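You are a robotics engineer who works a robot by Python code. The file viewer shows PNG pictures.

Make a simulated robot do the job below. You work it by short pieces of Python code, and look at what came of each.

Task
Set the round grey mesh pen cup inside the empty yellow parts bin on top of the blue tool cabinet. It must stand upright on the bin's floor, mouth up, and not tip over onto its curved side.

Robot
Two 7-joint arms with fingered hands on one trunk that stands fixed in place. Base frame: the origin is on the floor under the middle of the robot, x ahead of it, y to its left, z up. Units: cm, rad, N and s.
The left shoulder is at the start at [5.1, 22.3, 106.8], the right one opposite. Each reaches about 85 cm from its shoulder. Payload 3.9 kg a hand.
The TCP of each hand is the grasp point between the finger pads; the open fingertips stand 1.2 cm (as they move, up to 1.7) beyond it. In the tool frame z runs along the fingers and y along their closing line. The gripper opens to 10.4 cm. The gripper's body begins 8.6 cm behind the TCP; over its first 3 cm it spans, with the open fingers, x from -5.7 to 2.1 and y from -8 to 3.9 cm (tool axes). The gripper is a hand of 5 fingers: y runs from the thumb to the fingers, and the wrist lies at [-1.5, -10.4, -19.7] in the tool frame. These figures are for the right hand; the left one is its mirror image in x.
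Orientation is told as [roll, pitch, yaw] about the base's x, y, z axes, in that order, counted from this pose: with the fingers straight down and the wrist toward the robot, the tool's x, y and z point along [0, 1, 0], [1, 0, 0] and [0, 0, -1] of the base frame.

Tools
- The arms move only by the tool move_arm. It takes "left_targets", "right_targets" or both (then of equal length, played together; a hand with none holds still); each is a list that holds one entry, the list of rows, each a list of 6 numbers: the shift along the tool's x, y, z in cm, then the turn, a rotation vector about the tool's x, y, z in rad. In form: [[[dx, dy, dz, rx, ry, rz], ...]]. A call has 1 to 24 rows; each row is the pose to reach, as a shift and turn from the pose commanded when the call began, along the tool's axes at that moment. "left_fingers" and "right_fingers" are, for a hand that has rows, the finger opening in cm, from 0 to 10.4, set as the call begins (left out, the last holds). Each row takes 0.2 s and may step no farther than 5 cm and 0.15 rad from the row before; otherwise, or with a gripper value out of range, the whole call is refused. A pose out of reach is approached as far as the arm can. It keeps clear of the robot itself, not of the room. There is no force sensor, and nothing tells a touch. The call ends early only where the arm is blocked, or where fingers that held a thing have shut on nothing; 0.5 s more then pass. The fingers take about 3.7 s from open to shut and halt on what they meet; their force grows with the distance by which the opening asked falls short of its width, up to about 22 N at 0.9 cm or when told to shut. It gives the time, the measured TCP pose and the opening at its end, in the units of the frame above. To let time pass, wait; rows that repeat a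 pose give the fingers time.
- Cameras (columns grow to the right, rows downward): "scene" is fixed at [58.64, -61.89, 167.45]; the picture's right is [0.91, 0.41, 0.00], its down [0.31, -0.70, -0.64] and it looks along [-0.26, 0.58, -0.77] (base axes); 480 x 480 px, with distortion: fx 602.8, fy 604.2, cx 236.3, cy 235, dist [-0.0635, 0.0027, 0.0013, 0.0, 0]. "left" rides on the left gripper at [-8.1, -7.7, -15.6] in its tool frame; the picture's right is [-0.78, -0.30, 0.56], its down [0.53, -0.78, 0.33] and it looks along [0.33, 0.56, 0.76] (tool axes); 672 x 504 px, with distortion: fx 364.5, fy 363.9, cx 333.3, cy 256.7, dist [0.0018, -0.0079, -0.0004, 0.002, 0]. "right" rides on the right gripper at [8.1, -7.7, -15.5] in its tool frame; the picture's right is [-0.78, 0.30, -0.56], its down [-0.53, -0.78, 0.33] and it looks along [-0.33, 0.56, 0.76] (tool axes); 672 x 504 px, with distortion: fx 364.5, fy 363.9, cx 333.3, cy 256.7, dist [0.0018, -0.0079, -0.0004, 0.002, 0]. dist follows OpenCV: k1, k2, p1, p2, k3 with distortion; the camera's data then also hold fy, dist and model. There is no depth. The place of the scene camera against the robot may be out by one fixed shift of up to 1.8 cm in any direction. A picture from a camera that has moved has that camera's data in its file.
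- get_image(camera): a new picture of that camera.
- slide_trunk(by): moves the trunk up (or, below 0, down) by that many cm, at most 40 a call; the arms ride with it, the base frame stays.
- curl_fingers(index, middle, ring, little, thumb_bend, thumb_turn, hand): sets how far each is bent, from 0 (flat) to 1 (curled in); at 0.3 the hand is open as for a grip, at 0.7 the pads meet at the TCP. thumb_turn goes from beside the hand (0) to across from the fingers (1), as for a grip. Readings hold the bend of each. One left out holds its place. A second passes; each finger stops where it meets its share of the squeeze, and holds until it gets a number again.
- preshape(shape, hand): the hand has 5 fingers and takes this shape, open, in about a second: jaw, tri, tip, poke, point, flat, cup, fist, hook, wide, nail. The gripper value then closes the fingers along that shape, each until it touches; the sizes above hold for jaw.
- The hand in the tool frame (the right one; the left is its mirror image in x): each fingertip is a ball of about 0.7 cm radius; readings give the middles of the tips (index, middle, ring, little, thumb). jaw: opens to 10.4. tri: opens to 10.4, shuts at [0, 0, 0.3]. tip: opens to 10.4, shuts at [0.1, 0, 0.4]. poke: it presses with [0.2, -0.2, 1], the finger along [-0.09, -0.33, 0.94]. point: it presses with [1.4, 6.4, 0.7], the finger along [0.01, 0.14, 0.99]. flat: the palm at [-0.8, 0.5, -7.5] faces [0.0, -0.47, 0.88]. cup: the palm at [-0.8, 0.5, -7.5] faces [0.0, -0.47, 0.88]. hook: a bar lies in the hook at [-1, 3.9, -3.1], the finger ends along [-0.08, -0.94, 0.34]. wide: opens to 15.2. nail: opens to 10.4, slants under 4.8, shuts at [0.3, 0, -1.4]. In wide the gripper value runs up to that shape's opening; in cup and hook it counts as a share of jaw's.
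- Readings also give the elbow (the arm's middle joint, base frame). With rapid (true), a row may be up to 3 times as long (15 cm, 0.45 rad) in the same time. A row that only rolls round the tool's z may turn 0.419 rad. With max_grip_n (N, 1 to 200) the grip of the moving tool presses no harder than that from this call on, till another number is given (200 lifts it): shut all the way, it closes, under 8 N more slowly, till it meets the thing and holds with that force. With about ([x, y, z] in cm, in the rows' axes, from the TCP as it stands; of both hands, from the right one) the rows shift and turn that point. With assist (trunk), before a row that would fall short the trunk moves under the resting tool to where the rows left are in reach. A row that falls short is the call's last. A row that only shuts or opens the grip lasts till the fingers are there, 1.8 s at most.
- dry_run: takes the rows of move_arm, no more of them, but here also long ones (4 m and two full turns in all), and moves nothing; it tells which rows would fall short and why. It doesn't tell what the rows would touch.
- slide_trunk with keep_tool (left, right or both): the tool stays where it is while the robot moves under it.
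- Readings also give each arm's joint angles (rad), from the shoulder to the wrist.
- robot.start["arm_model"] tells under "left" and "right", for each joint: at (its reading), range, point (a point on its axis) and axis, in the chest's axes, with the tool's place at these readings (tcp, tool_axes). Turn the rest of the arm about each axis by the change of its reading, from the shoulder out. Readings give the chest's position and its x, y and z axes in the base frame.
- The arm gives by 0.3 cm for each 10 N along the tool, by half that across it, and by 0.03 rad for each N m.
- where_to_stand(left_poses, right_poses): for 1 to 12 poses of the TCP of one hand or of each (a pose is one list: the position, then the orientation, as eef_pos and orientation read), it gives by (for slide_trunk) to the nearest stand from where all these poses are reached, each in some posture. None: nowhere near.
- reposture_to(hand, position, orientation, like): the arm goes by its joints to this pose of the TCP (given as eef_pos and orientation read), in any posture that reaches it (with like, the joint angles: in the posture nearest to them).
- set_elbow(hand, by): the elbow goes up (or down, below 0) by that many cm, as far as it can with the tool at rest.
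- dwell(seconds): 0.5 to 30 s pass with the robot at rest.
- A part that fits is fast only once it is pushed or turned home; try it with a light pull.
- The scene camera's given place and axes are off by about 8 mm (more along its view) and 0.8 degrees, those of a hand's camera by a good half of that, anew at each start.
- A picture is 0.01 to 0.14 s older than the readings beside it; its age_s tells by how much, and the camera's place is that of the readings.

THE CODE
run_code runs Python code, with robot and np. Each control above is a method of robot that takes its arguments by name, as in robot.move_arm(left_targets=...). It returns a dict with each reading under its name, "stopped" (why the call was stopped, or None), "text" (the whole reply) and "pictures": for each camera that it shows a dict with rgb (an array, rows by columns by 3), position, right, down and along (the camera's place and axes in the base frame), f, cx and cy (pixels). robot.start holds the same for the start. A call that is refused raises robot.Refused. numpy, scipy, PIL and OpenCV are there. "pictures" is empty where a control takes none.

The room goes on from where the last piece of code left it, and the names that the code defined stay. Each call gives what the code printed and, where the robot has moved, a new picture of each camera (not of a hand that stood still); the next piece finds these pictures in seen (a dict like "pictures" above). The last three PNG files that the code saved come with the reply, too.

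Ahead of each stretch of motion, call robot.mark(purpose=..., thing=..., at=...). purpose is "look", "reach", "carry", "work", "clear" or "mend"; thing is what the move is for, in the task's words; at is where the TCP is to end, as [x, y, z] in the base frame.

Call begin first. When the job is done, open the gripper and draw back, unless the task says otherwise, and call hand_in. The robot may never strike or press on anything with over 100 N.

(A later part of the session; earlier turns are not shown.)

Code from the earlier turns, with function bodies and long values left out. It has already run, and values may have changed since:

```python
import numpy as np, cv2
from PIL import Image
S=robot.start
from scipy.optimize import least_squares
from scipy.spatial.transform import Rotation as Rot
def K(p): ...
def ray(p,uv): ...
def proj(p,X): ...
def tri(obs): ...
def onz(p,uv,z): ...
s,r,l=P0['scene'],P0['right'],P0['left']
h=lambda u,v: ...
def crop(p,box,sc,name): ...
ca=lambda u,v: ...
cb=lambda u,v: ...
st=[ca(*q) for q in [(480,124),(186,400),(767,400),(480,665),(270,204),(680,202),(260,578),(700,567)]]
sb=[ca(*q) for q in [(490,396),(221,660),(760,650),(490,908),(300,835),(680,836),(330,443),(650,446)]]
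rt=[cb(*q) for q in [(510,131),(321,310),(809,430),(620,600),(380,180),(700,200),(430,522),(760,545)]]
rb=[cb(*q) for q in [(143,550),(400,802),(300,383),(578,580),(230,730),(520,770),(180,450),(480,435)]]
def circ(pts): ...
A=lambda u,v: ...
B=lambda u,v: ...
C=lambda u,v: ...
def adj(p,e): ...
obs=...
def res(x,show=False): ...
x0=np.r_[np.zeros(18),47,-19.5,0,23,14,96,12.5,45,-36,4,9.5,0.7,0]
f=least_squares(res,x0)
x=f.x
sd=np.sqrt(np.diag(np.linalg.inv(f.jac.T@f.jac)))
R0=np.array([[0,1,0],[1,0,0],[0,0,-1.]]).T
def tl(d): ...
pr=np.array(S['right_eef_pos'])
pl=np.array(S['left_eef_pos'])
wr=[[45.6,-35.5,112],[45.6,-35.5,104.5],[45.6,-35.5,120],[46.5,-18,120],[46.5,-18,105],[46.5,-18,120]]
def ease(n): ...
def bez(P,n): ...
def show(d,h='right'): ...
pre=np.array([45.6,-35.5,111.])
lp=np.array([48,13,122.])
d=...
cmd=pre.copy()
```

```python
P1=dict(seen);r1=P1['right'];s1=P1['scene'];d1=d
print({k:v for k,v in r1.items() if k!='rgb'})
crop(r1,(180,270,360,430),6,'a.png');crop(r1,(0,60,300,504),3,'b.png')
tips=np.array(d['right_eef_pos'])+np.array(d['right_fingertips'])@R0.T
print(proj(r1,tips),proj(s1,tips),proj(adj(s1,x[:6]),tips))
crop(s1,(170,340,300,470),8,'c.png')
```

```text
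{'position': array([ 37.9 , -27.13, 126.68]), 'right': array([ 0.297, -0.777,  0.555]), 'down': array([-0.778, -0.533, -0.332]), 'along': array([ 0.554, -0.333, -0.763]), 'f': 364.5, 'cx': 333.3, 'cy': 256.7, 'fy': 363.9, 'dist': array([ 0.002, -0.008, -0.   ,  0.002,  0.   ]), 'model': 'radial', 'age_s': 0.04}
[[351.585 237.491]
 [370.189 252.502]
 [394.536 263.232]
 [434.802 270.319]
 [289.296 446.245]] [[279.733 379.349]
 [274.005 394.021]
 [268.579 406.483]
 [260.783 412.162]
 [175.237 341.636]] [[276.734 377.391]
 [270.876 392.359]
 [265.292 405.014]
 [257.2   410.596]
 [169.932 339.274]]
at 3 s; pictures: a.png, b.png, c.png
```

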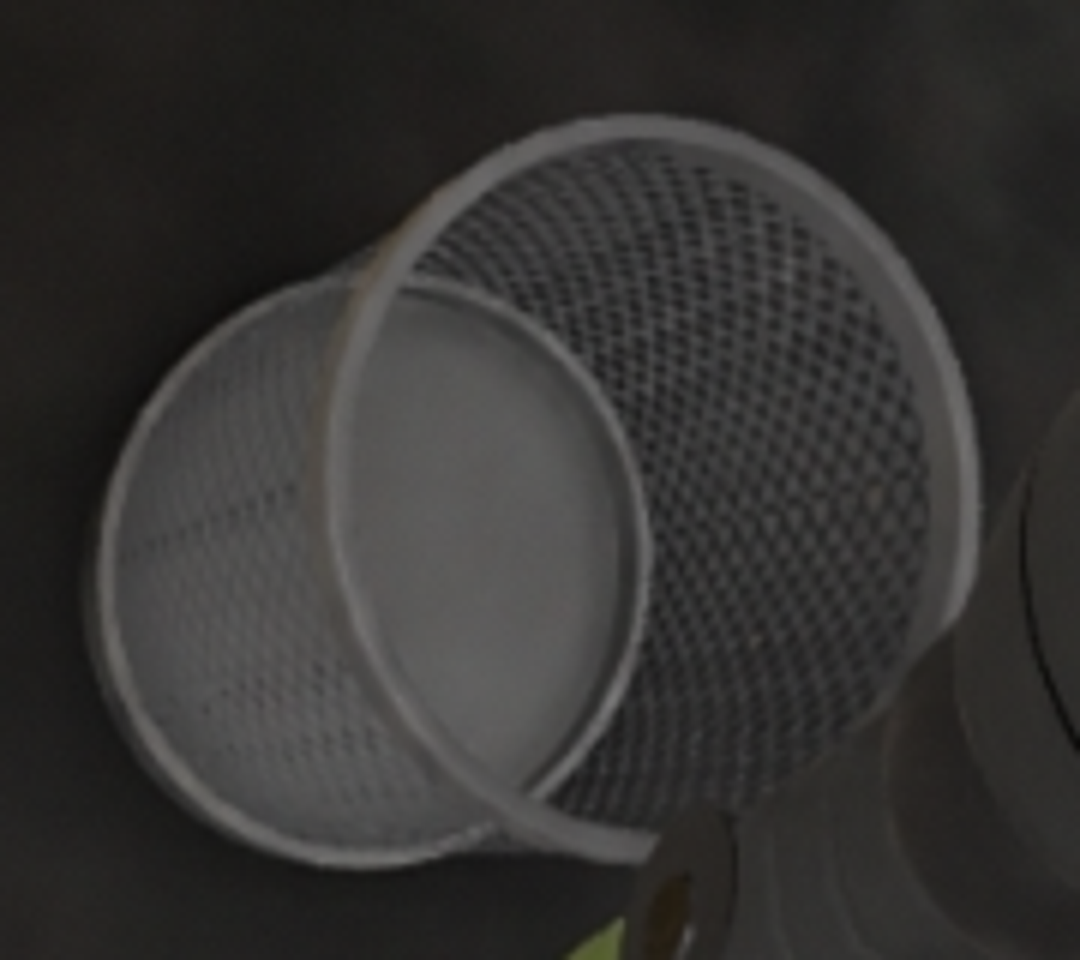

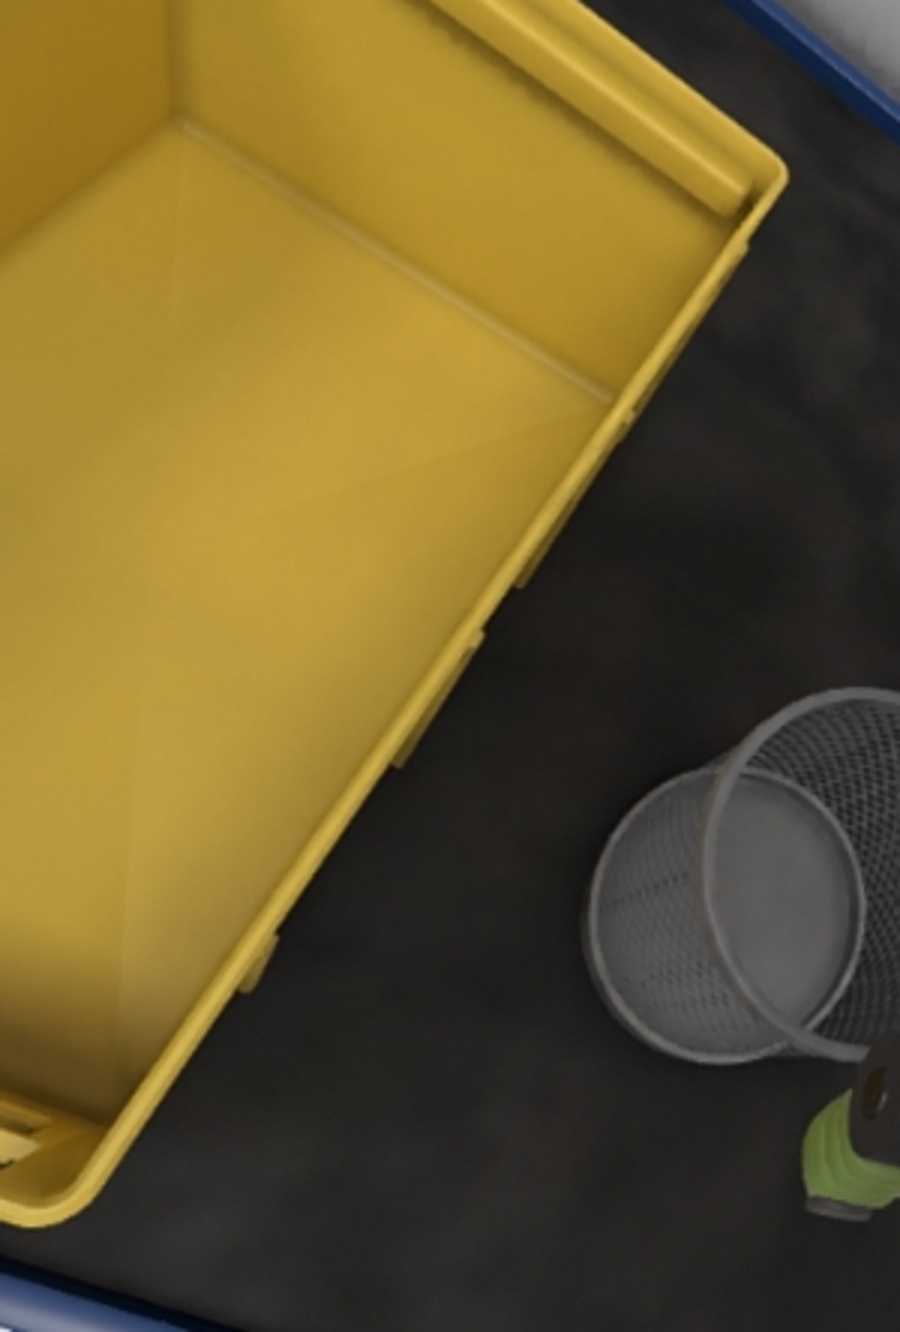

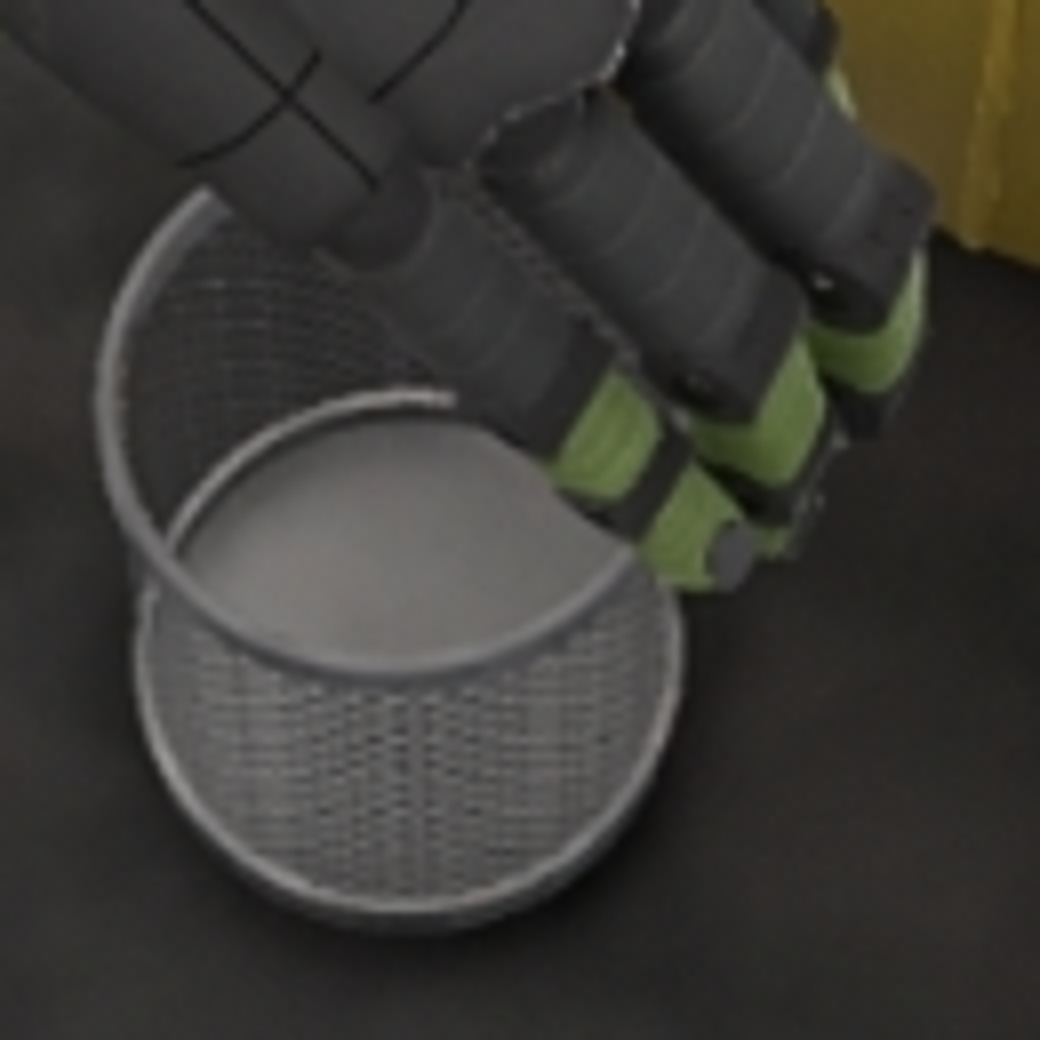

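```python
D=lambda u,v:(180+(u+.5)/6-.5,270+(v+.5)/6-.5)
E=lambda u,v:((u+.5)/3-.5,60+(v+.5)/3-.5)
r1t=[D(*q) for q in [(640,126),(500,168),(385,290),(336,480),(375,660),(500,798),(620,845),(968,500),(925,320),(800,178)]]
r1b=[D(*q) for q in [(107,580),(150,415),(290,295),(450,290),(580,375),(645,560),(590,740),(370,859),(200,793)]]
obs2=obs+[(3,E(786,170),1,-1,'t'),(3,E(55,1232),-1,-1,'t'),(3,E(180,122),1,1,'f'),(3,E(615,402),1,-1,'f')]
def res2(x,show=False):
    cams=[adj(p,x[6*i:6*i+6]) for i,p in enumerate((s,r,l))]+[adj(r1,x[6:12]+x[31:37])]
    bx,by,yaw,L,W,z0,H,cx,cy,cr,ch,cb_,tap=x[18:31];ft=x[37]
    out=[]
    for c,uv,sx,sy,k in obs2:
        ins={'t':0,'b':tap-0.1,'f':tap+0.2}[k]; z={'t':z0+H,'b':z0,'f':z0+ft}[k]
        v=np.array([sx*(L/2-ins),sy*(W/2-ins)]);cs,sn=np.cos(yaw),np.sin(yaw)
        X=[bx+cs*v[0]-sn*v[1],by+sn*v[0]+cs*v[1],z]
        e=proj(cams[c],np.array(X))[0]-uv
        if show:print(c,k,sx,sy,e)
        out+=list(e/(1.5 if c==3 else 1.0))
    for c,pts,z in[(0,st,z0+ch),(0,sb,z0+cb_),(1,rt,z0+ch),(1,rb,z0+cb_),(3,r1t,z0+ch),(3,r1b,z0+cb_)]:
        for q in pts:
            out.append((np.linalg.norm(onz(cams[c],q,z)[:2]-[cx,cy])-cr)/0.08)
    out+=list((proj(cams[0],tips[3])[0]-[257,407])/2)
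    out+=list(x[0:3]/1.1)+list(x[3:6]/0.01)+list(x[6:9]/0.35)+list(x[9:12]/0.007)+list(x[12:15]/0.35)+list(x[15:18]/0.007)
    out+=[(cb_-0.7)/0.2,tap/0.3,(ft-0.4)/0.2]+list(x[31:34]/0.07)+list(x[34:37]/0.002)
    return np.array(out)
f=least_squares(res2,np.r_[x[:31],np.zeros(6),0.4]);x2=f.x;res2(x2,True)
sd=np.sqrt(np.diag(np.linalg.inv(f.jac.T@f.jac)))
print(x2[:18].reshape(3,6));print(x2[18:]);print(sd[18:],f.cost)
print(proj(adj(r1,x2[6:12]),tips))
im=cv2.resize(r1['rgb'][200:480,240:460],None,fx=4,fy=4,interpolation=cv2.INTER_CUBIC)
for cam,col in[(r1,(255,0,0)),(adj(r1,x2[6:12]),(0,255,255))]:
    for t,q in zip(tips,proj(cam,tips)):
        cv2.circle(im,(int((q[0]+.5-240)*4),int((q[1]+.5-200)*4)),int(4*0.7*364/((t-cam['position'])@cam['along'])),col,1)
Image.fromarray(im).save('a.png')
```

```text
0 t 1 -1 [-0.104  0.303]
0 t 1 1 [-0.344 -0.015]
0 t -1 1 [ 0.324 -0.662]
0 t -1 -1 [-1.157 -0.511]
0 b -1 -1 [-0.705 -0.354]
0 b 1 -1 [-0.522  0.578]
0 f -1 1 [ 0.732 -0.434]
1 t 1 -1 [ 0.669 -0.352]
1 t -1 -1 [-0.334  0.469]
1 b -1 -1 [-0.857  0.64 ]
1 f 1 1 [0.033 0.595]
1 b -1 1 [ 0.33  -0.592]
2 t 1 -1 [-0.074  0.702]
2 t 1 1 [0.623 0.174]
2 f 1 -1 [-0.772 -0.894]
2 f 1 1 [0.547 0.069]
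3 t 1 -1 [ 0.267 -1.292]
3 t -1 -1 [ 1.053 -0.788]
3 f 1 1 [-0.524 -0.494]
3 f 1 -1 [-0.649 -0.239]
[[ 0.454 -0.17  -1.394  0.005  0.003 -0.004]
 [-0.033  0.039  1.001  0.002 -0.    -0.01 ]
 [-0.077  0.086 -0.805  0.001  0.001  0.005]]
[ 47.115 -19.275   0.003  22.928  14.516  96.352  12.129  45.662 -36.279
   3.948   9.385   0.753   0.38    0.011   0.035   0.054   0.001  -0.001
   0.      0.292]
[0.176 0.206 0.004 0.136 0.112 0.329 0.137 0.163 0.18  0.022 0.138 0.125
 0.047 0.063 0.061 0.064 0.002 0.002 0.002 0.133] 27.028396816291142
[[342.069 241.435]
 [360.431 255.6  ]
 [384.125 265.702]
 [422.554 272.397]
 [281.376 442.529]]
at 3 s; pictures: a.png
```

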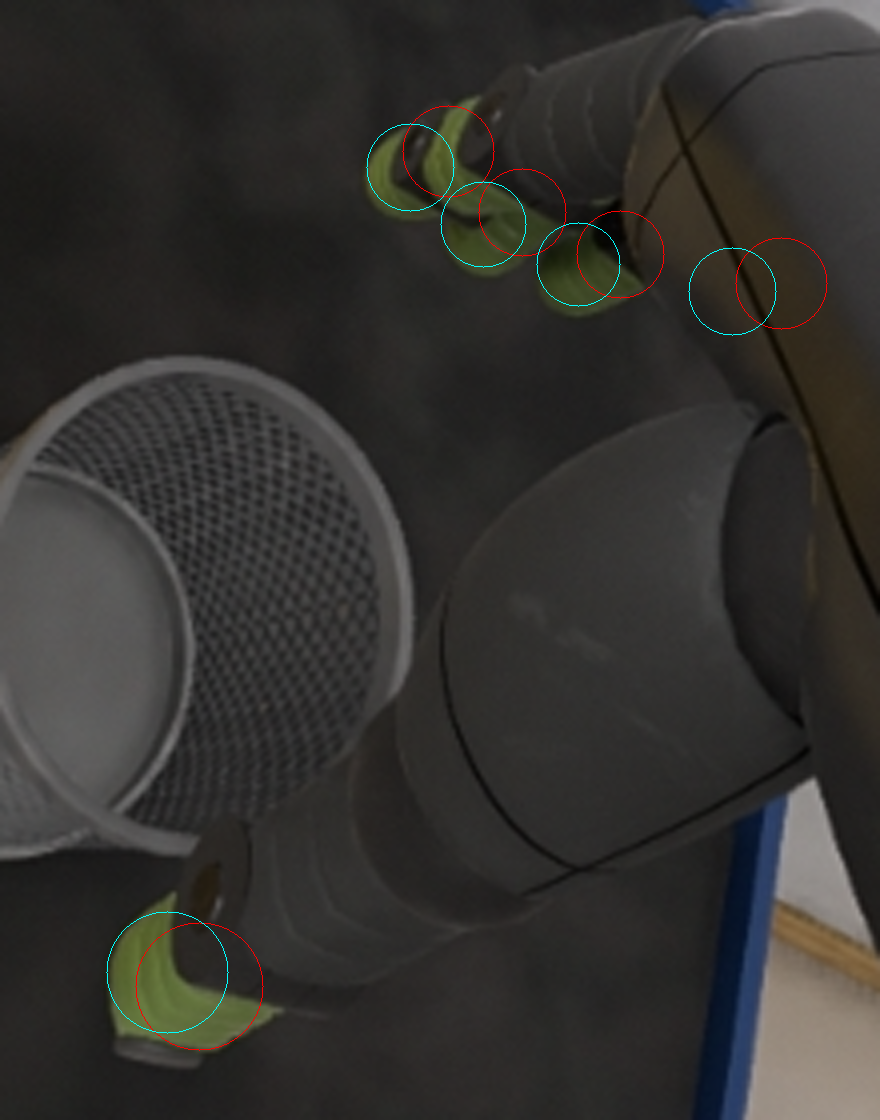

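```python
g=np.array([45.75,-35.7,104.2])
robot.mark(purpose='reach',thing='round grey mesh pen cup',at=list(g))
d=robot.move_arm(right_targets=[[tl(q-cmd) for q in bez([cmd,g],6)]]);cmd=g.copy();show(d)
if not d['stopped']:
    d=robot.move_arm(right_targets=[[[0]*6]],right_fingers=0,max_grip_n=9);show(d)
```

```text
stopped None t 4.7
eef_pos [45.79, -35.6, 104.34]
orientation [0.003, 0.003, -0.001]
gripper_width 10.37
bend [0.3, 0.3, 0.3, 0.3, 0.3, 0.97]
fingertips [[0.58, 5.82, 0.31], [-1.07, 5.86, 0.48], [-2.72, 5.92, 0.01], [-4.35, 5.7, -1.89], [0.06, -5.92, 0.21]]
joint angles [0.073, 2.079, 0.33, 1.99, -1.372, 1.023, -2.513]
elbow [8.24, -50.66, 123.14]
stopped None t 6.6
eef_pos [45.79, -35.58, 104.39]
orientation [0.003, 0.003, -0.001]
gripper_width 7.21
bend [0.42, 0.41, 0.45, 0.47, 0.44, 0.99]
fingertips [[0.61, 4.26, 0.4], [-1.07, 4.47, 0.39], [-2.8, 4.04, -0.02], [-4.24, 3.66, -1.13], [0.05, -4.25, 0.32]]
joint angles [0.073, 2.079, 0.33, 1.99, -1.372, 1.023, -2.515]
elbow [8.24, -50.66, 123.14]
at 7 s; pictures: scene, right
```

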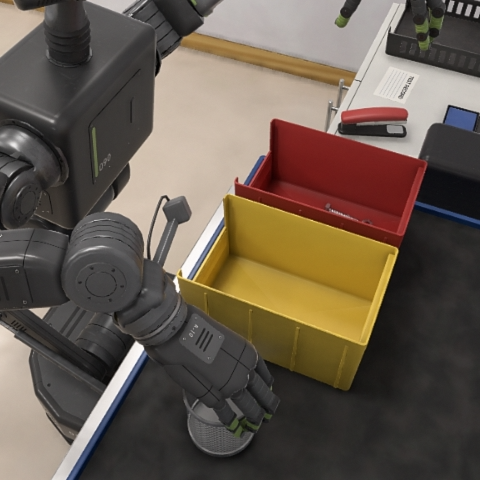

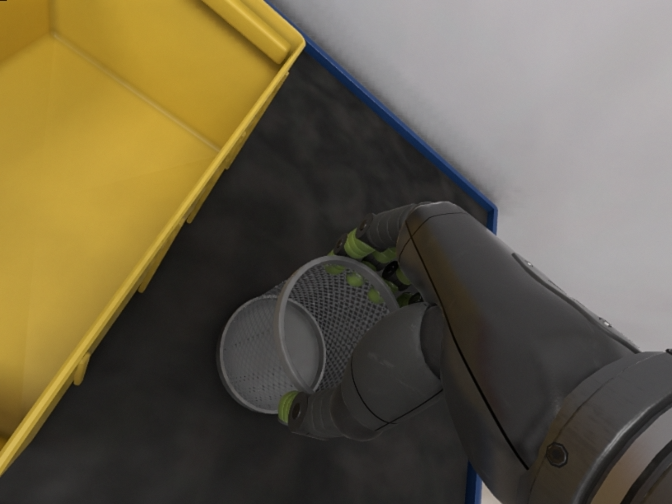

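```python
P2=dict(seen);d2=d
place=np.array([46.8,-18.4,104.5])
robot.mark(purpose='carry',thing='round grey mesh pen cup',at=list(place))
up=np.array([45.9,-33.7,119.])
d=robot.move_arm(right_targets=[[tl(q-cmd) for q in bez([cmd,[45.75,-35.7,115],up],8)]]);cmd=up.copy();show(d)
r2=P2['right'];r3=d['pictures']['right'] if 'right' in d['pictures'] else robot.get_image(camera='right')['pictures']['right']
Image.fromarray(cv2.resize(np.hstack([r2['rgb'][220:450,200:430],r3['rgb'][220:450,200:430]]),None,fx=3.5,fy=3.5,interpolation=cv2.INTER_CUBIC)).save('a.png')
```

```text
stopped stopped in row 8 (right hand): the held thing left the tool; the commanded pose is now the measured one t 8.8
eef_pos [45.93, -33.63, 119.05]
orientation [0.003, 0.001, -0.001]
gripper_width 4.93
bend [0.51, 0.47, 0.48, 0.5, 0.55, 1.0]
fingertips [[0.55, 3.22, 0.37], [-1.07, 3.71, 0.43], [-2.64, 3.71, 0.06], [-4.18, 3.51, -1.09], [0.07, -2.66, 0.19]]
joint angles [0.061, 2.307, 0.559, 1.642, -1.042, 1.257, -2.698]
elbow [8.93, -45.96, 129.71]
at 10 s; pictures: scene, right, a.png
```

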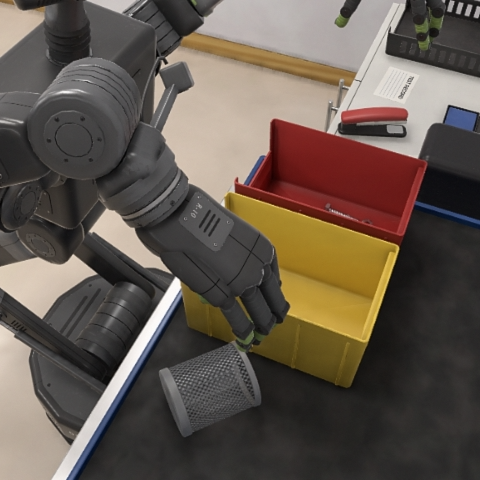

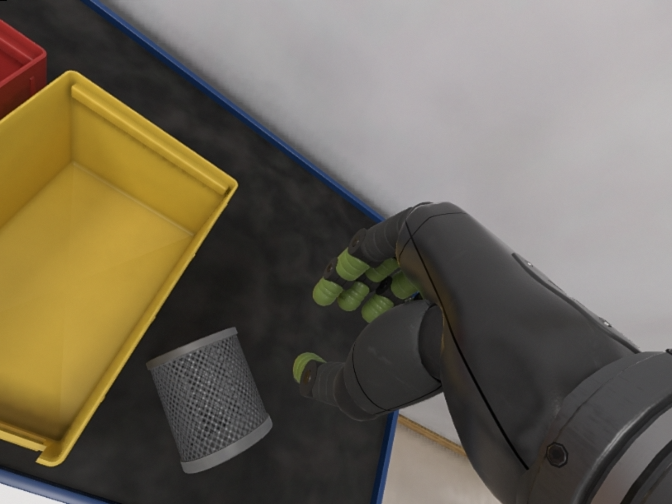

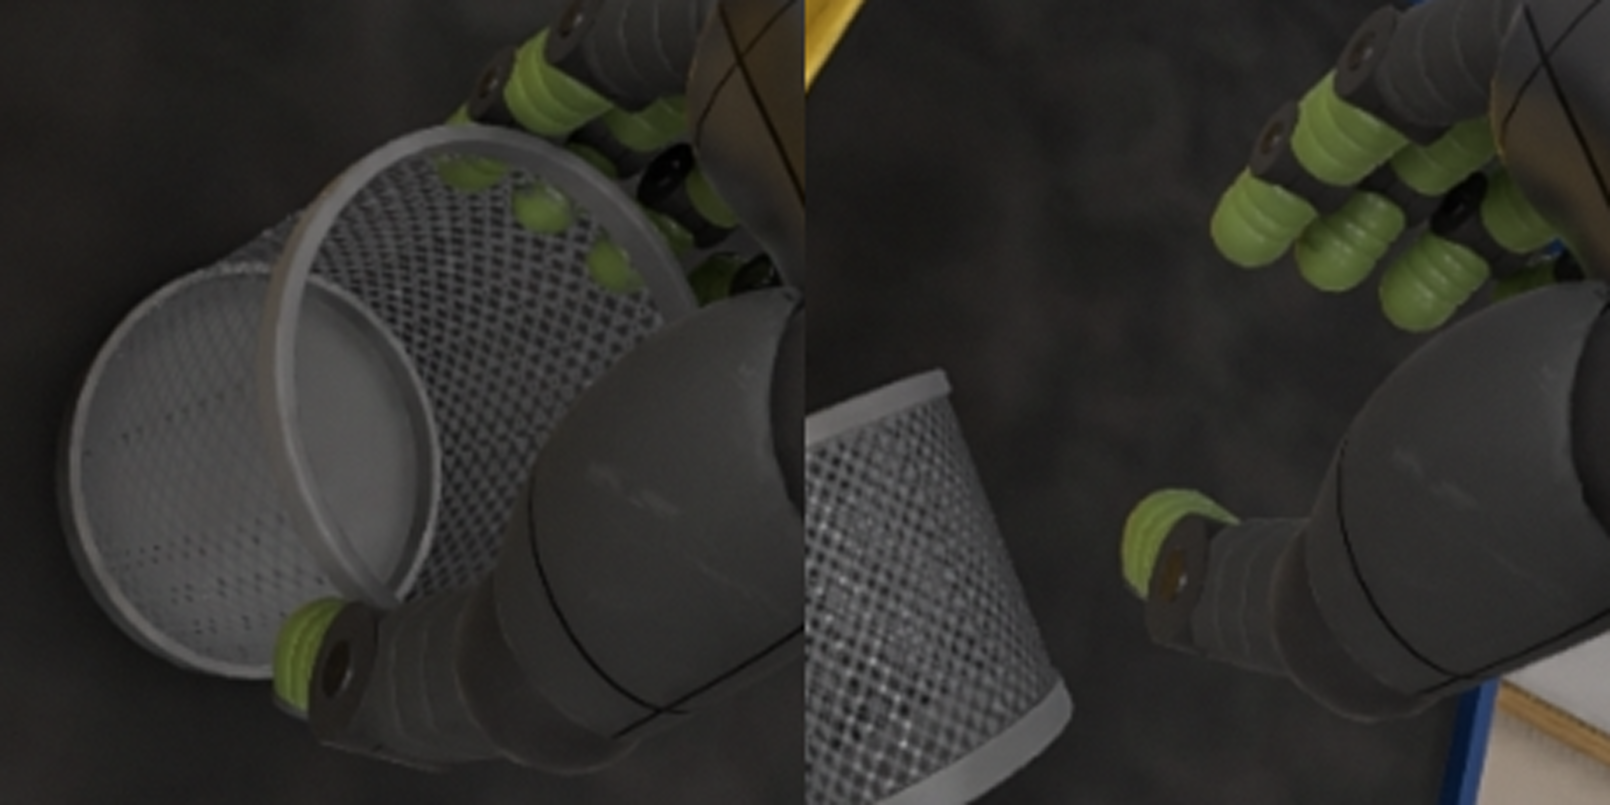

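```python
P3=dict(seen)
import time; time.sleep(1)
a=robot.get_image(camera='scene');b=robot.get_image(camera='right')
print(b['text'])
s4=a['pictures']['scene'];r4=b['pictures']['right']
print(np.abs(s4['rgb'].astype(int)-P3['scene']['rgb'])[330:450,150:270].mean(),np.abs(r4['rgb'].astype(int)-P3['right']['rgb'])[320:480,140:280].mean())
crop(s4,(140,320,280,450),8,'a.png');crop(r4,(120,310,300,490),6,'b.png');crop(r4,(0,0,672,504),2,'c.png')
```

```text
taken
5.623981481481482 7.070193452380952
at 10 s; pictures: a.png, b.png, c.png
```

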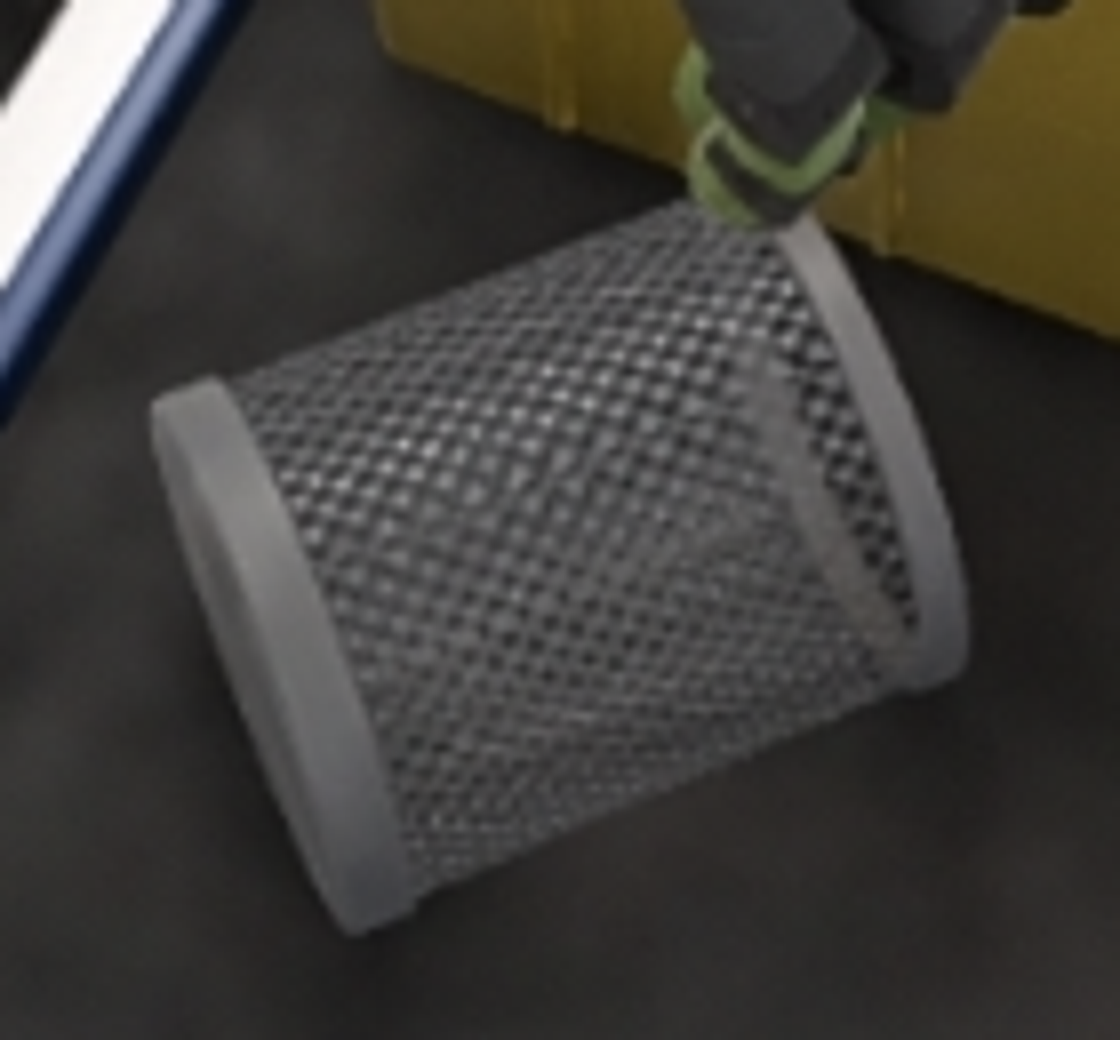

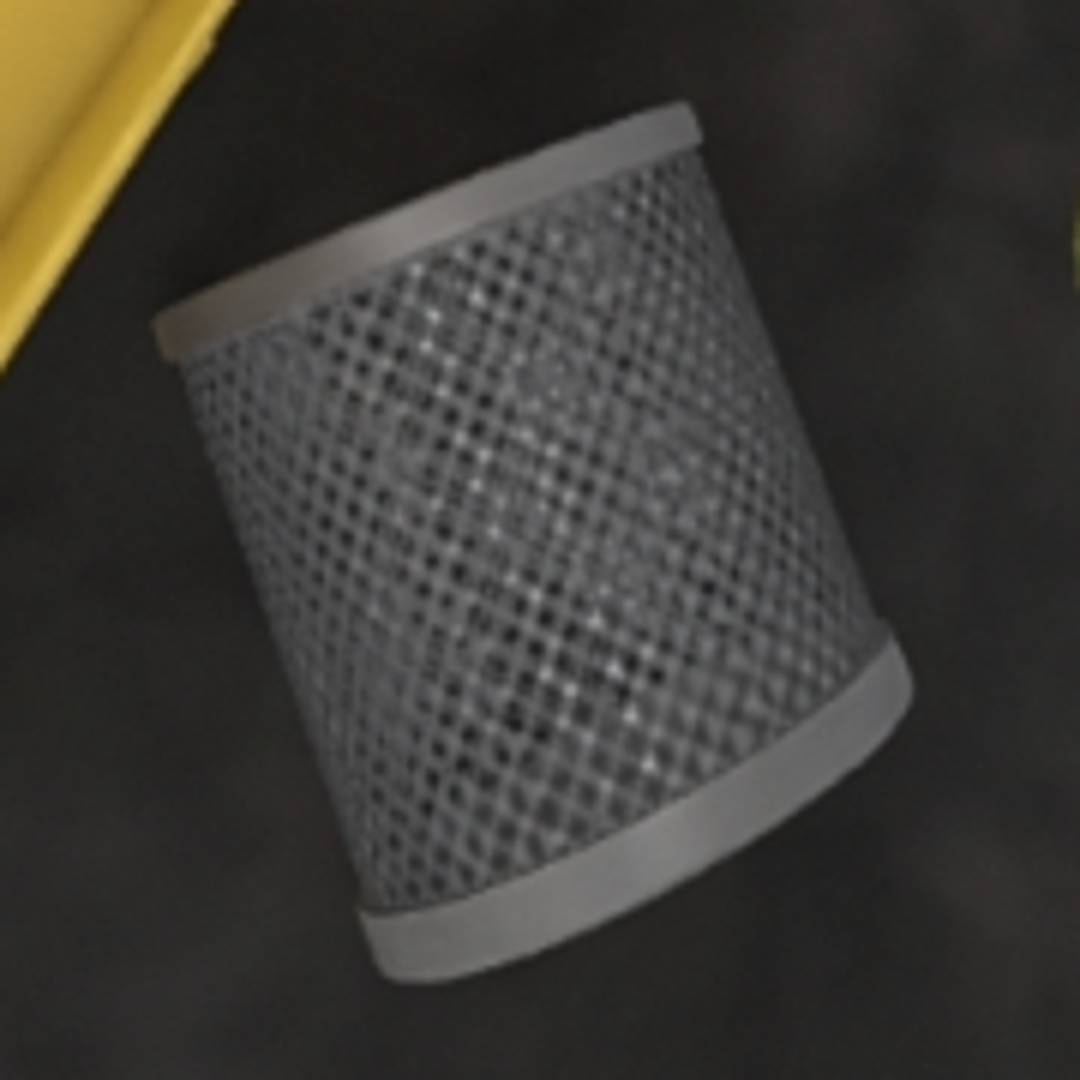

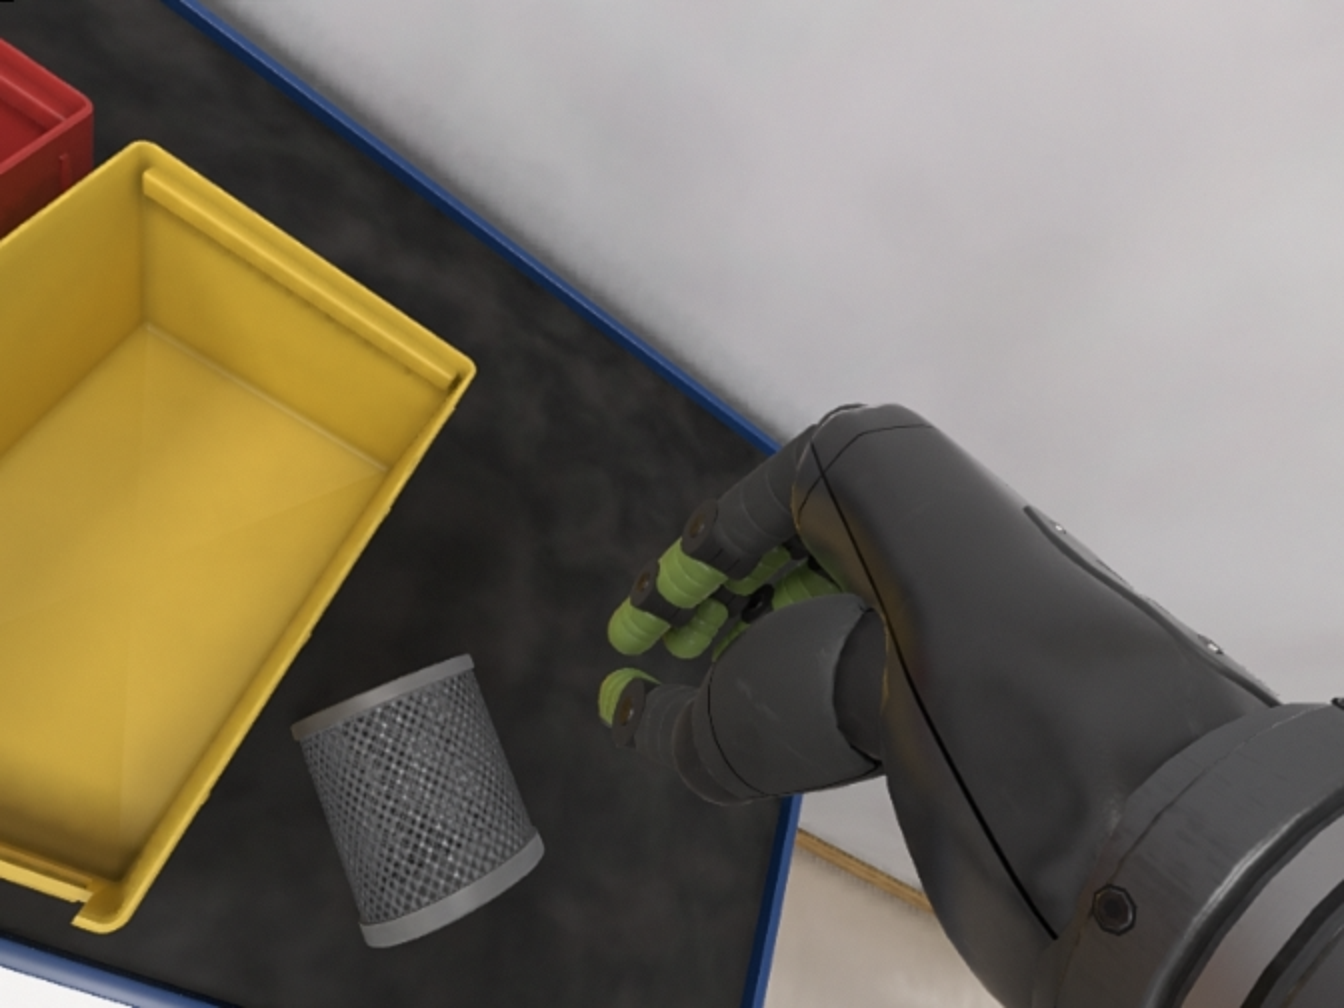

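```python
def Rtool(o): return Rot.from_euler('xyz',o).as_matrix()@R0
# right camera correction, kept in the tool frame
Rc=Rtool(d1['right_orientation']); e_t=np.r_[Rc.T@x2[6:9],Rc.T@x2[9:12]]
def rcam(p,o):
    R=Rtool(o);return adj(p,np.r_[R@e_t[:3],R@e_t[3:]])
scam=lambda p:adj(p,x2[:6])
d3=d
s4=robot.get_image(camera='scene')['pictures']['scene'];r4=robot.get_image(camera='right')['pictures']['right']
S4=scam(s4);R4=rcam(r4,d3['right_orientation']);z0=96.35
F=lambda u,v:(140+(u+.5)/8-.5,320+(v+.5)/8-.5)
G=lambda u,v:(120+(u+.5)/6-.5,310+(v+.5)/6-.5)
print('mouth r',onz(R4,G(150,318),z0+4.1),onz(R4,G(688,98),z0+4.1))
print('base r',onz(R4,G(385,978),z0+4.1),onz(R4,G(914,692),z0+4.1))
print('base s',onz(S4,F(250,672),z0+4.1))
print('bin top',[onz(R4,h(*q),108.48) for q in[(474,368),(140,141),(115,933)]])
print('bin top before',[onz(adj(r1,x2[6:12]),q,108.48) for q in[E(786,170),E(55,1232)]])
Rr=adj(r,x2[6:12])
print('cab',[onz(Rr,h(*q),z0+1) for q in[(798,346),(672,757),(0,402),(380,0)]])
# hand outline in the tool frame
def ontool(p,dd,uv,xx):
    o,dv=ray(rcam(p,dd['right_orientation']),uv);R=Rtool(dd['right_orientation'])
    o=R.T@(o-np.array(dd['right_eef_pos']));dv=R.T@dv;return o+dv*(xx-o[0])/dv[0]
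crop(r1,(250,190,470,480),4,'a.png');crop(r2,(250,190,470,480),4,'b.png');crop(s,(280,0,440,160),6,'c.png')
def cupfit(cam,top,bot,c0):
    def rs(v):
        R=Rot.from_rotvec([v[3],v[4],0]).as_matrix();n=R[:,2];out=[]
        for pts,hh in((top,9.385),(bot,0.75)):
            c=v[:3]+hh*n
            for q in pts:
                o,dv=ray(cam,q);X=o+dv*((c-o)@n)/(dv@n);out.append(np.linalg.norm(X-c)-3.948)
        return out
    f=least_squares(rs,np.r_[c0,0,0]);return f.x,np.std(f.fun)
Hh=lambda u,v:(200+(u+.5)/3.5-.5,220+(v+.5)/3.5-.5)
print('cup in the first grip',cupfit(rcam(r2,d2['right_orientation']),[Hh(*q) for q in[(470,131),(380,160),(305,245),(284,370),(310,490),(370,585),(600,178),(680,280)]],[Hh(*q) for q in[(76,470),(130,325),(240,268),(380,345),(436,480),(415,570),(240,672),(130,615)]],[45.7,-36.2,96.3]))
```

```text
mouth r [ 43.442 -28.    100.45 ] [ 49.812 -33.507 100.45 ]
base r [ 37.133 -35.111 100.45 ] [ 43.027 -41.039 100.45 ]
base s [ 40.195 -38.075 100.45 ]
bin top [array([ 58.533, -26.194, 108.48 ]), array([ 58.489, -11.638, 108.48 ]), array([ 35.674, -26.279, 108.48 ])]
bin top before [array([ 58.389, -26.593, 108.48 ]), array([ 35.623, -26.595, 108.48 ])]
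cab [array([ 77.285, -58.151,  97.35 ]), array([ 33.055, -57.552,  97.35 ]), array([ 32.935, -14.473,  97.35 ]), array([ 77.022, -10.906,  97.35 ])]
cup in the first grip (array([ 45.793, -36.381,  96.054,   0.003,   0.016]), np.float64(0.06280036907537595))
at 10 s; pictures: a.png, b.png, c.png
```

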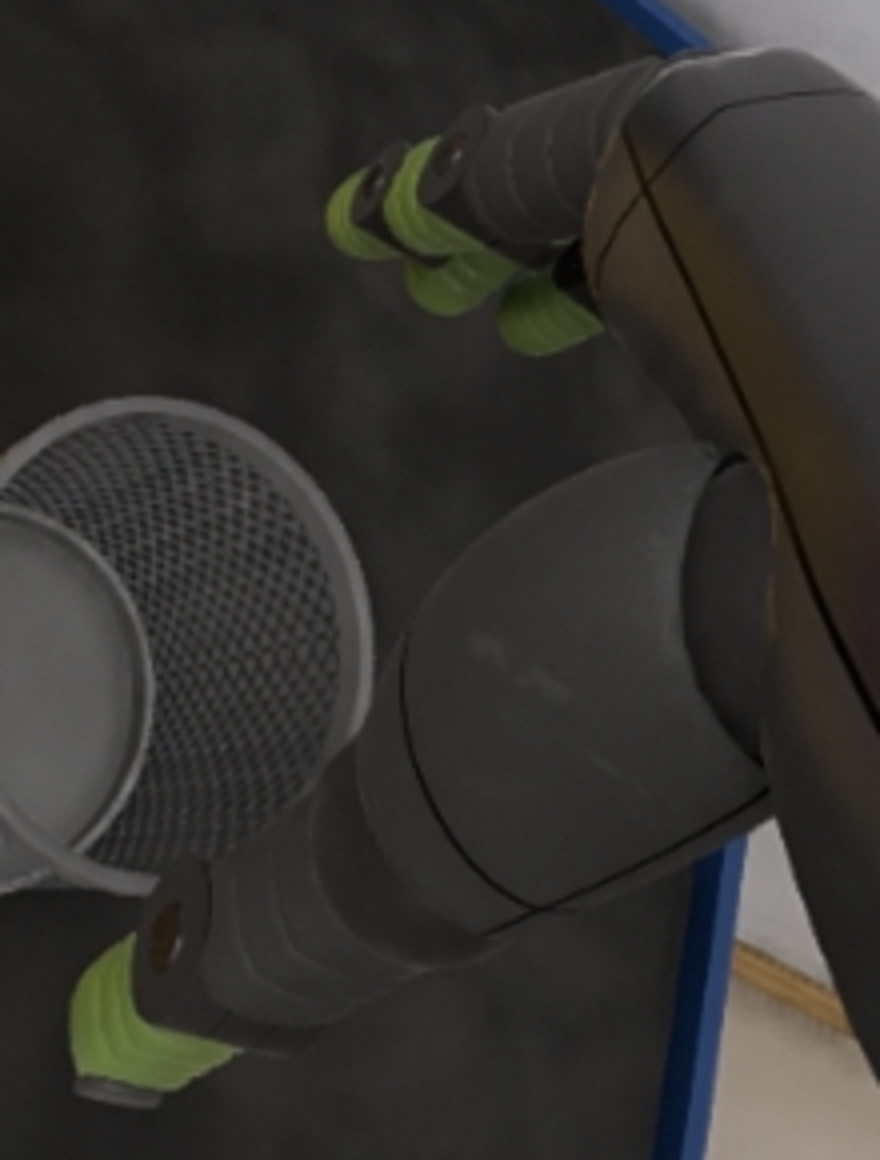

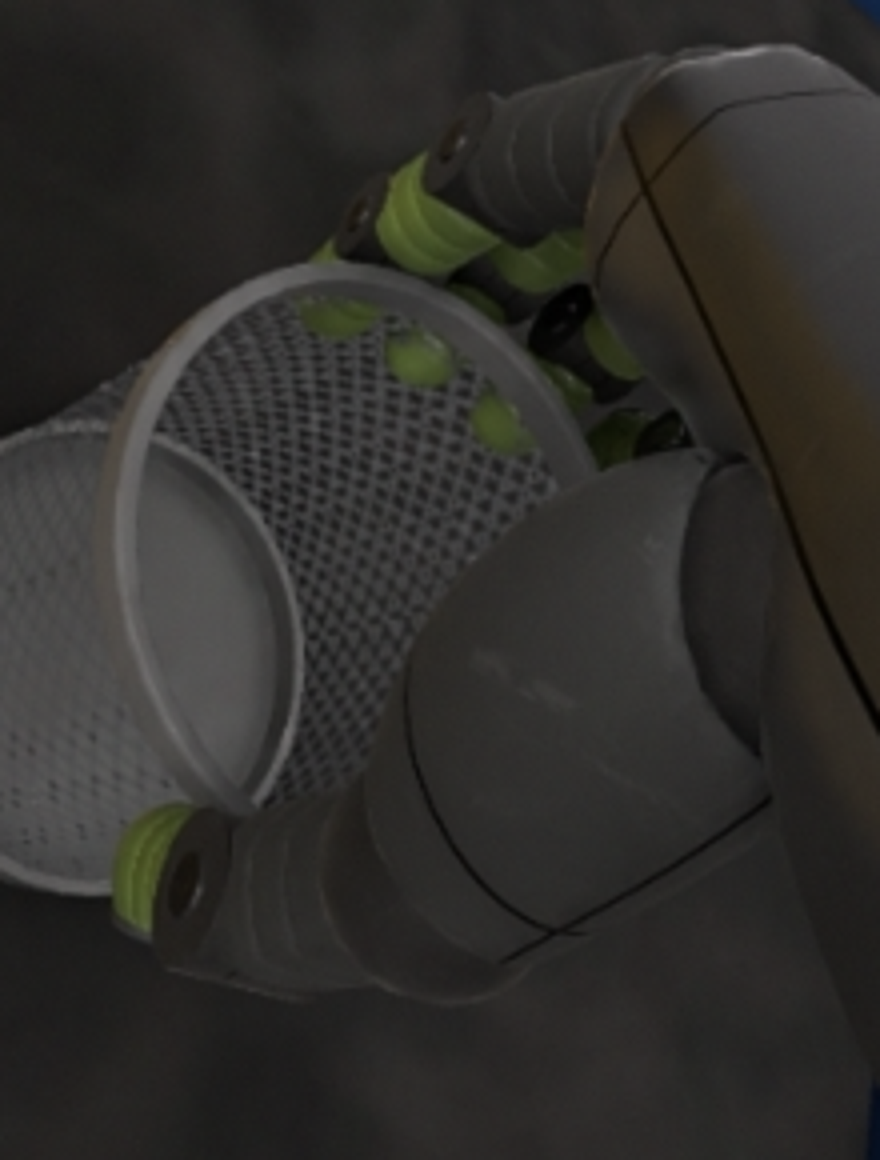

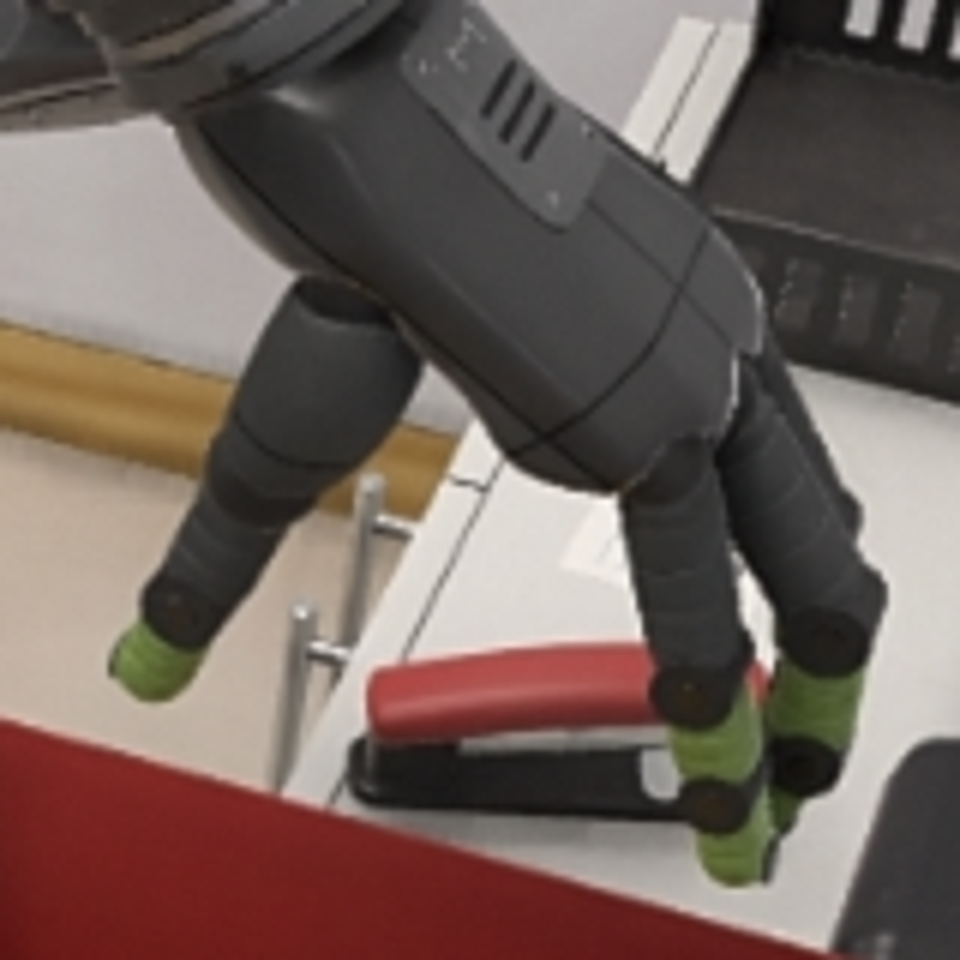

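```python
I_=lambda u,v:(250+(u+.5)/4-.5,190+(v+.5)/4-.5)
J_=lambda u,v:(280+(u+.5)/6-.5,(v+.5)/6-.5)
def ltool(uv,xx):
    o,dv=ray(scam(s),uv);o=R0.T@(o-pl);dv=R0.T@dv;o[0]*=-1;dv[0]*=-1;return o+dv*(xx-o[0])/dv[0]
print('scene view of open left hand')
for n,q,xx in[('thumb tip',(155,665),0),('thumb IP',(178,603),.8),('thumb MCP',(265,470),0),('thumb inner1',(300,520),0),('thumb inner2',(385,440),0),('crotch',(420,360),0),('thumb outer',(215,445),0),('thumb base outer',(295,280),0),('palm',(500,455),1),('palm2',(610,490),1),('idx MCP',(670,460),1.3),('idx PIP',(690,692),1.7),('idx DIP',(708,803),1.4),('idx tip',(733,848),.6),('mid PIP',(820,638),-.3),('mid DIP',(805,767),-.4)]:
    print(n,ltool(J_(*q),xx))
print('hand view open')
for n,q,xx in[('thumb IP',(168,937),.8),('idx PIP',(447,156),1.7),('idx DIP',(374,183),1.4),('th in1',(310,790),0),('th in2',(410,610),0),('th in3',(560,490),0),('th out',(440,968),0)]:print(n,ontool(r1,d1,I_(*q),xx))
print('hand view at 7.2')
for n,q,xx in[('thumb IP',(186,885),.8),('idx PIP',(452,144),1.7),('idx DIP',(358,215),1.4),('th in1',(345,790),0),('th in2',(410,640),0),('th in3',(560,495),0),('th out',(460,1000),0)]:print(n,ontool(r2,d2,I_(*q),xx))
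```

```text
scene view of open left hand
thumb tip [ 0.    -6.096  0.567]
thumb IP [ 0.8   -5.552 -1.664]
thumb MCP [ 0.    -4.401 -4.497]
thumb inner1 [ 0.    -3.619 -3.615]
thumb inner2 [ 0.    -2.268 -5.77 ]
crotch [ 0.    -1.869 -7.564]
thumb outer [ 0.    -5.399 -4.758]
thumb base outer [ 0.    -4.296 -8.537]
palm [ 1.     0.003 -6.755]
palm2 [ 1.     2.006 -6.617]
idx MCP [ 1.3    2.939 -7.709]
idx PIP [ 1.7    4.237 -3.425]
idx DIP [ 1.4    5.005 -0.893]
idx tip [0.6   5.596 0.619]
mid PIP [-0.3    6.057 -3.791]
mid DIP [-0.4    6.413 -0.854]
hand view open
thumb IP [ 0.8   -5.331 -1.65 ]
idx PIP [ 1.7    3.906 -3.808]
idx DIP [ 1.4    4.914 -1.331]
th in1 [ 0.    -3.46  -2.205]
th in2 [ 0.    -1.437 -3.181]
th in3 [ 0.    -0.419 -5.391]
th out [ 0.    -5.238 -5.281]
hand view at 7.2
thumb IP [ 0.8   -4.777 -1.548]
idx PIP [ 1.7    4.045 -3.759]
idx DIP [ 1.4    4.339 -1.126]
th in1 [ 0.    -3.495 -2.798]
th in2 [ 0.    -1.834 -3.239]
th in3 [ 0.    -0.504 -5.293]
th out [ 0.    -5.479 -5.521]
at 10 s; pictures: none, as the robot has not moved
```

```python
def cupcirc(B_,m,hh,R=4.1,n=60):
    u=np.cross(m,[0.01,0.02,1.]if abs(m[2])<.9 else [1,0,0]);u/=np.linalg.norm(u);v=np.cross(m,u);t=np.linspace(0,2*np.pi,n)
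    return B_+hh*m+R*(np.outer(np.cos(t),u)+np.outer(np.sin(t),v))
def overlay(cam,B_,m,name,sc=5,pad=25):
    cs=[proj(cam,cupcirc(B_,m,hh)) for hh in(0,9.45)];al=np.vstack(cs)
    x0,y0=np.maximum(al.min(0)-pad,0).astype(int);x1,y1=(al.max(0)+pad).astype(int)
    im=cv2.resize(cam['rgb'][y0:y1,x0:x1],None,fx=sc,fy=sc,interpolation=cv2.INTER_CUBIC)
    for c in cs:
        for q in c:cv2.circle(im,(int((q[0]+.5-x0)*sc),int((q[1]+.5-y0)*sc)),2,(255,0,0),-1)
    Image.fromarray(im).save(name)
th=np.radians(47.5);m=np.array([np.cos(th),np.sin(th),0]);Bc=np.array([43.38,-34.42,100.4])-4.72*m
overlay(S4,Bc,m,'a.png');overlay(R4,Bc,m,'b.png')
cmd=np.array(d3['right_eef_pos']);cmdR=Rtool(d3['right_orientation'])
def row(p,R): return list(map(float,cmdR.T@(np.array(p)-cmd)))+list(map(float,Rot.from_matrix(cmdR.T@R).as_rotvec()))
def eul(R): return Rot.from_matrix(R@R0.T).as_euler('xyz')
Z=np.array([0,0,1.]);al=np.radians(5)
def gpose(Bc,m):
    xx=np.cos(al)*m-np.sin(al)*Z;zz=-np.sin(al)*m-np.cos(al)*Z;R=np.stack([xx,np.cross(zz,xx),zz],1)
    return Bc+6.7*m-R@np.array([0,-0.2,-1.1]),R
def upose(B_,az):
    f=np.array([np.cos(az),np.sin(az),0]);xx=np.cos(al)*Z+np.sin(al)*f;zz=np.cos(al)*f-np.sin(al)*Z;R=np.stack([xx,np.cross(zz,xx),zz],1)
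    return np.array(B_)+6.7*Z-R@np.array([0,-0.2,-1.1]),R
gp,gR=gpose(Bc,m);print(gp,eul(gR))
for az in(47,65,85):
    up_,uR=upose([45,-41,96.3],np.radians(az))
    rows=[row(gp+9*Z,gR),row(gp,gR),row(gp+[0,-3,3],gR),row(up_+3*Z,uR),row(up_,uR),row(up_-7*uR[:,2]+8*Z,uR),row([49,-41,112],R0),row([49,-41,104],R0)]
    print(az,robot.dry_run(right_targets=[rows])['text'])
print({k:d3[k] for k in d3 if 'chest' in k or 'trunk' in k})
```

```text
[ 44.8   -33.166  99.304] [-0.087  0.    -0.742]
47 every row is in reach
right fingertips at the last pose, as now bent (base frame): [[49.7, -40.4, 103.5], [50.4, -42.1, 103.6], [50.4, -43.7, 104.0], [51.2, -45.3, 105.2], [47.9, -40.9, 103.7]]
65 every row is in reach
right fingertips at the last pose, as now bent (base frame): [[49.7, -40.4, 103.5], [50.4, -42.1, 103.6], [50.4, -43.7, 104.0], [51.2, -45.3, 105.2], [47.9, -40.9, 103.7]]
85 every row is in reach
right fingertips at the last pose, as now bent (base frame): [[49.7, -40.4, 103.5], [50.4, -42.1, 103.6], [50.4, -43.7, 104.0], [51.2, -45.3, 105.2], [47.9, -40.9, 103.7]]
{'trunk travel left (down, up)': [-19.1, 20.1], 'chest position': [1.33, -0.14, 107.34], 'chest axes': [[0.9894, 0.0001, -0.1452], [0.0, 1.0, 0.0008], [0.1452, -0.0008, 0.9894]]}
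at 10 s; pictures: scene, right, a.png, b.png
```

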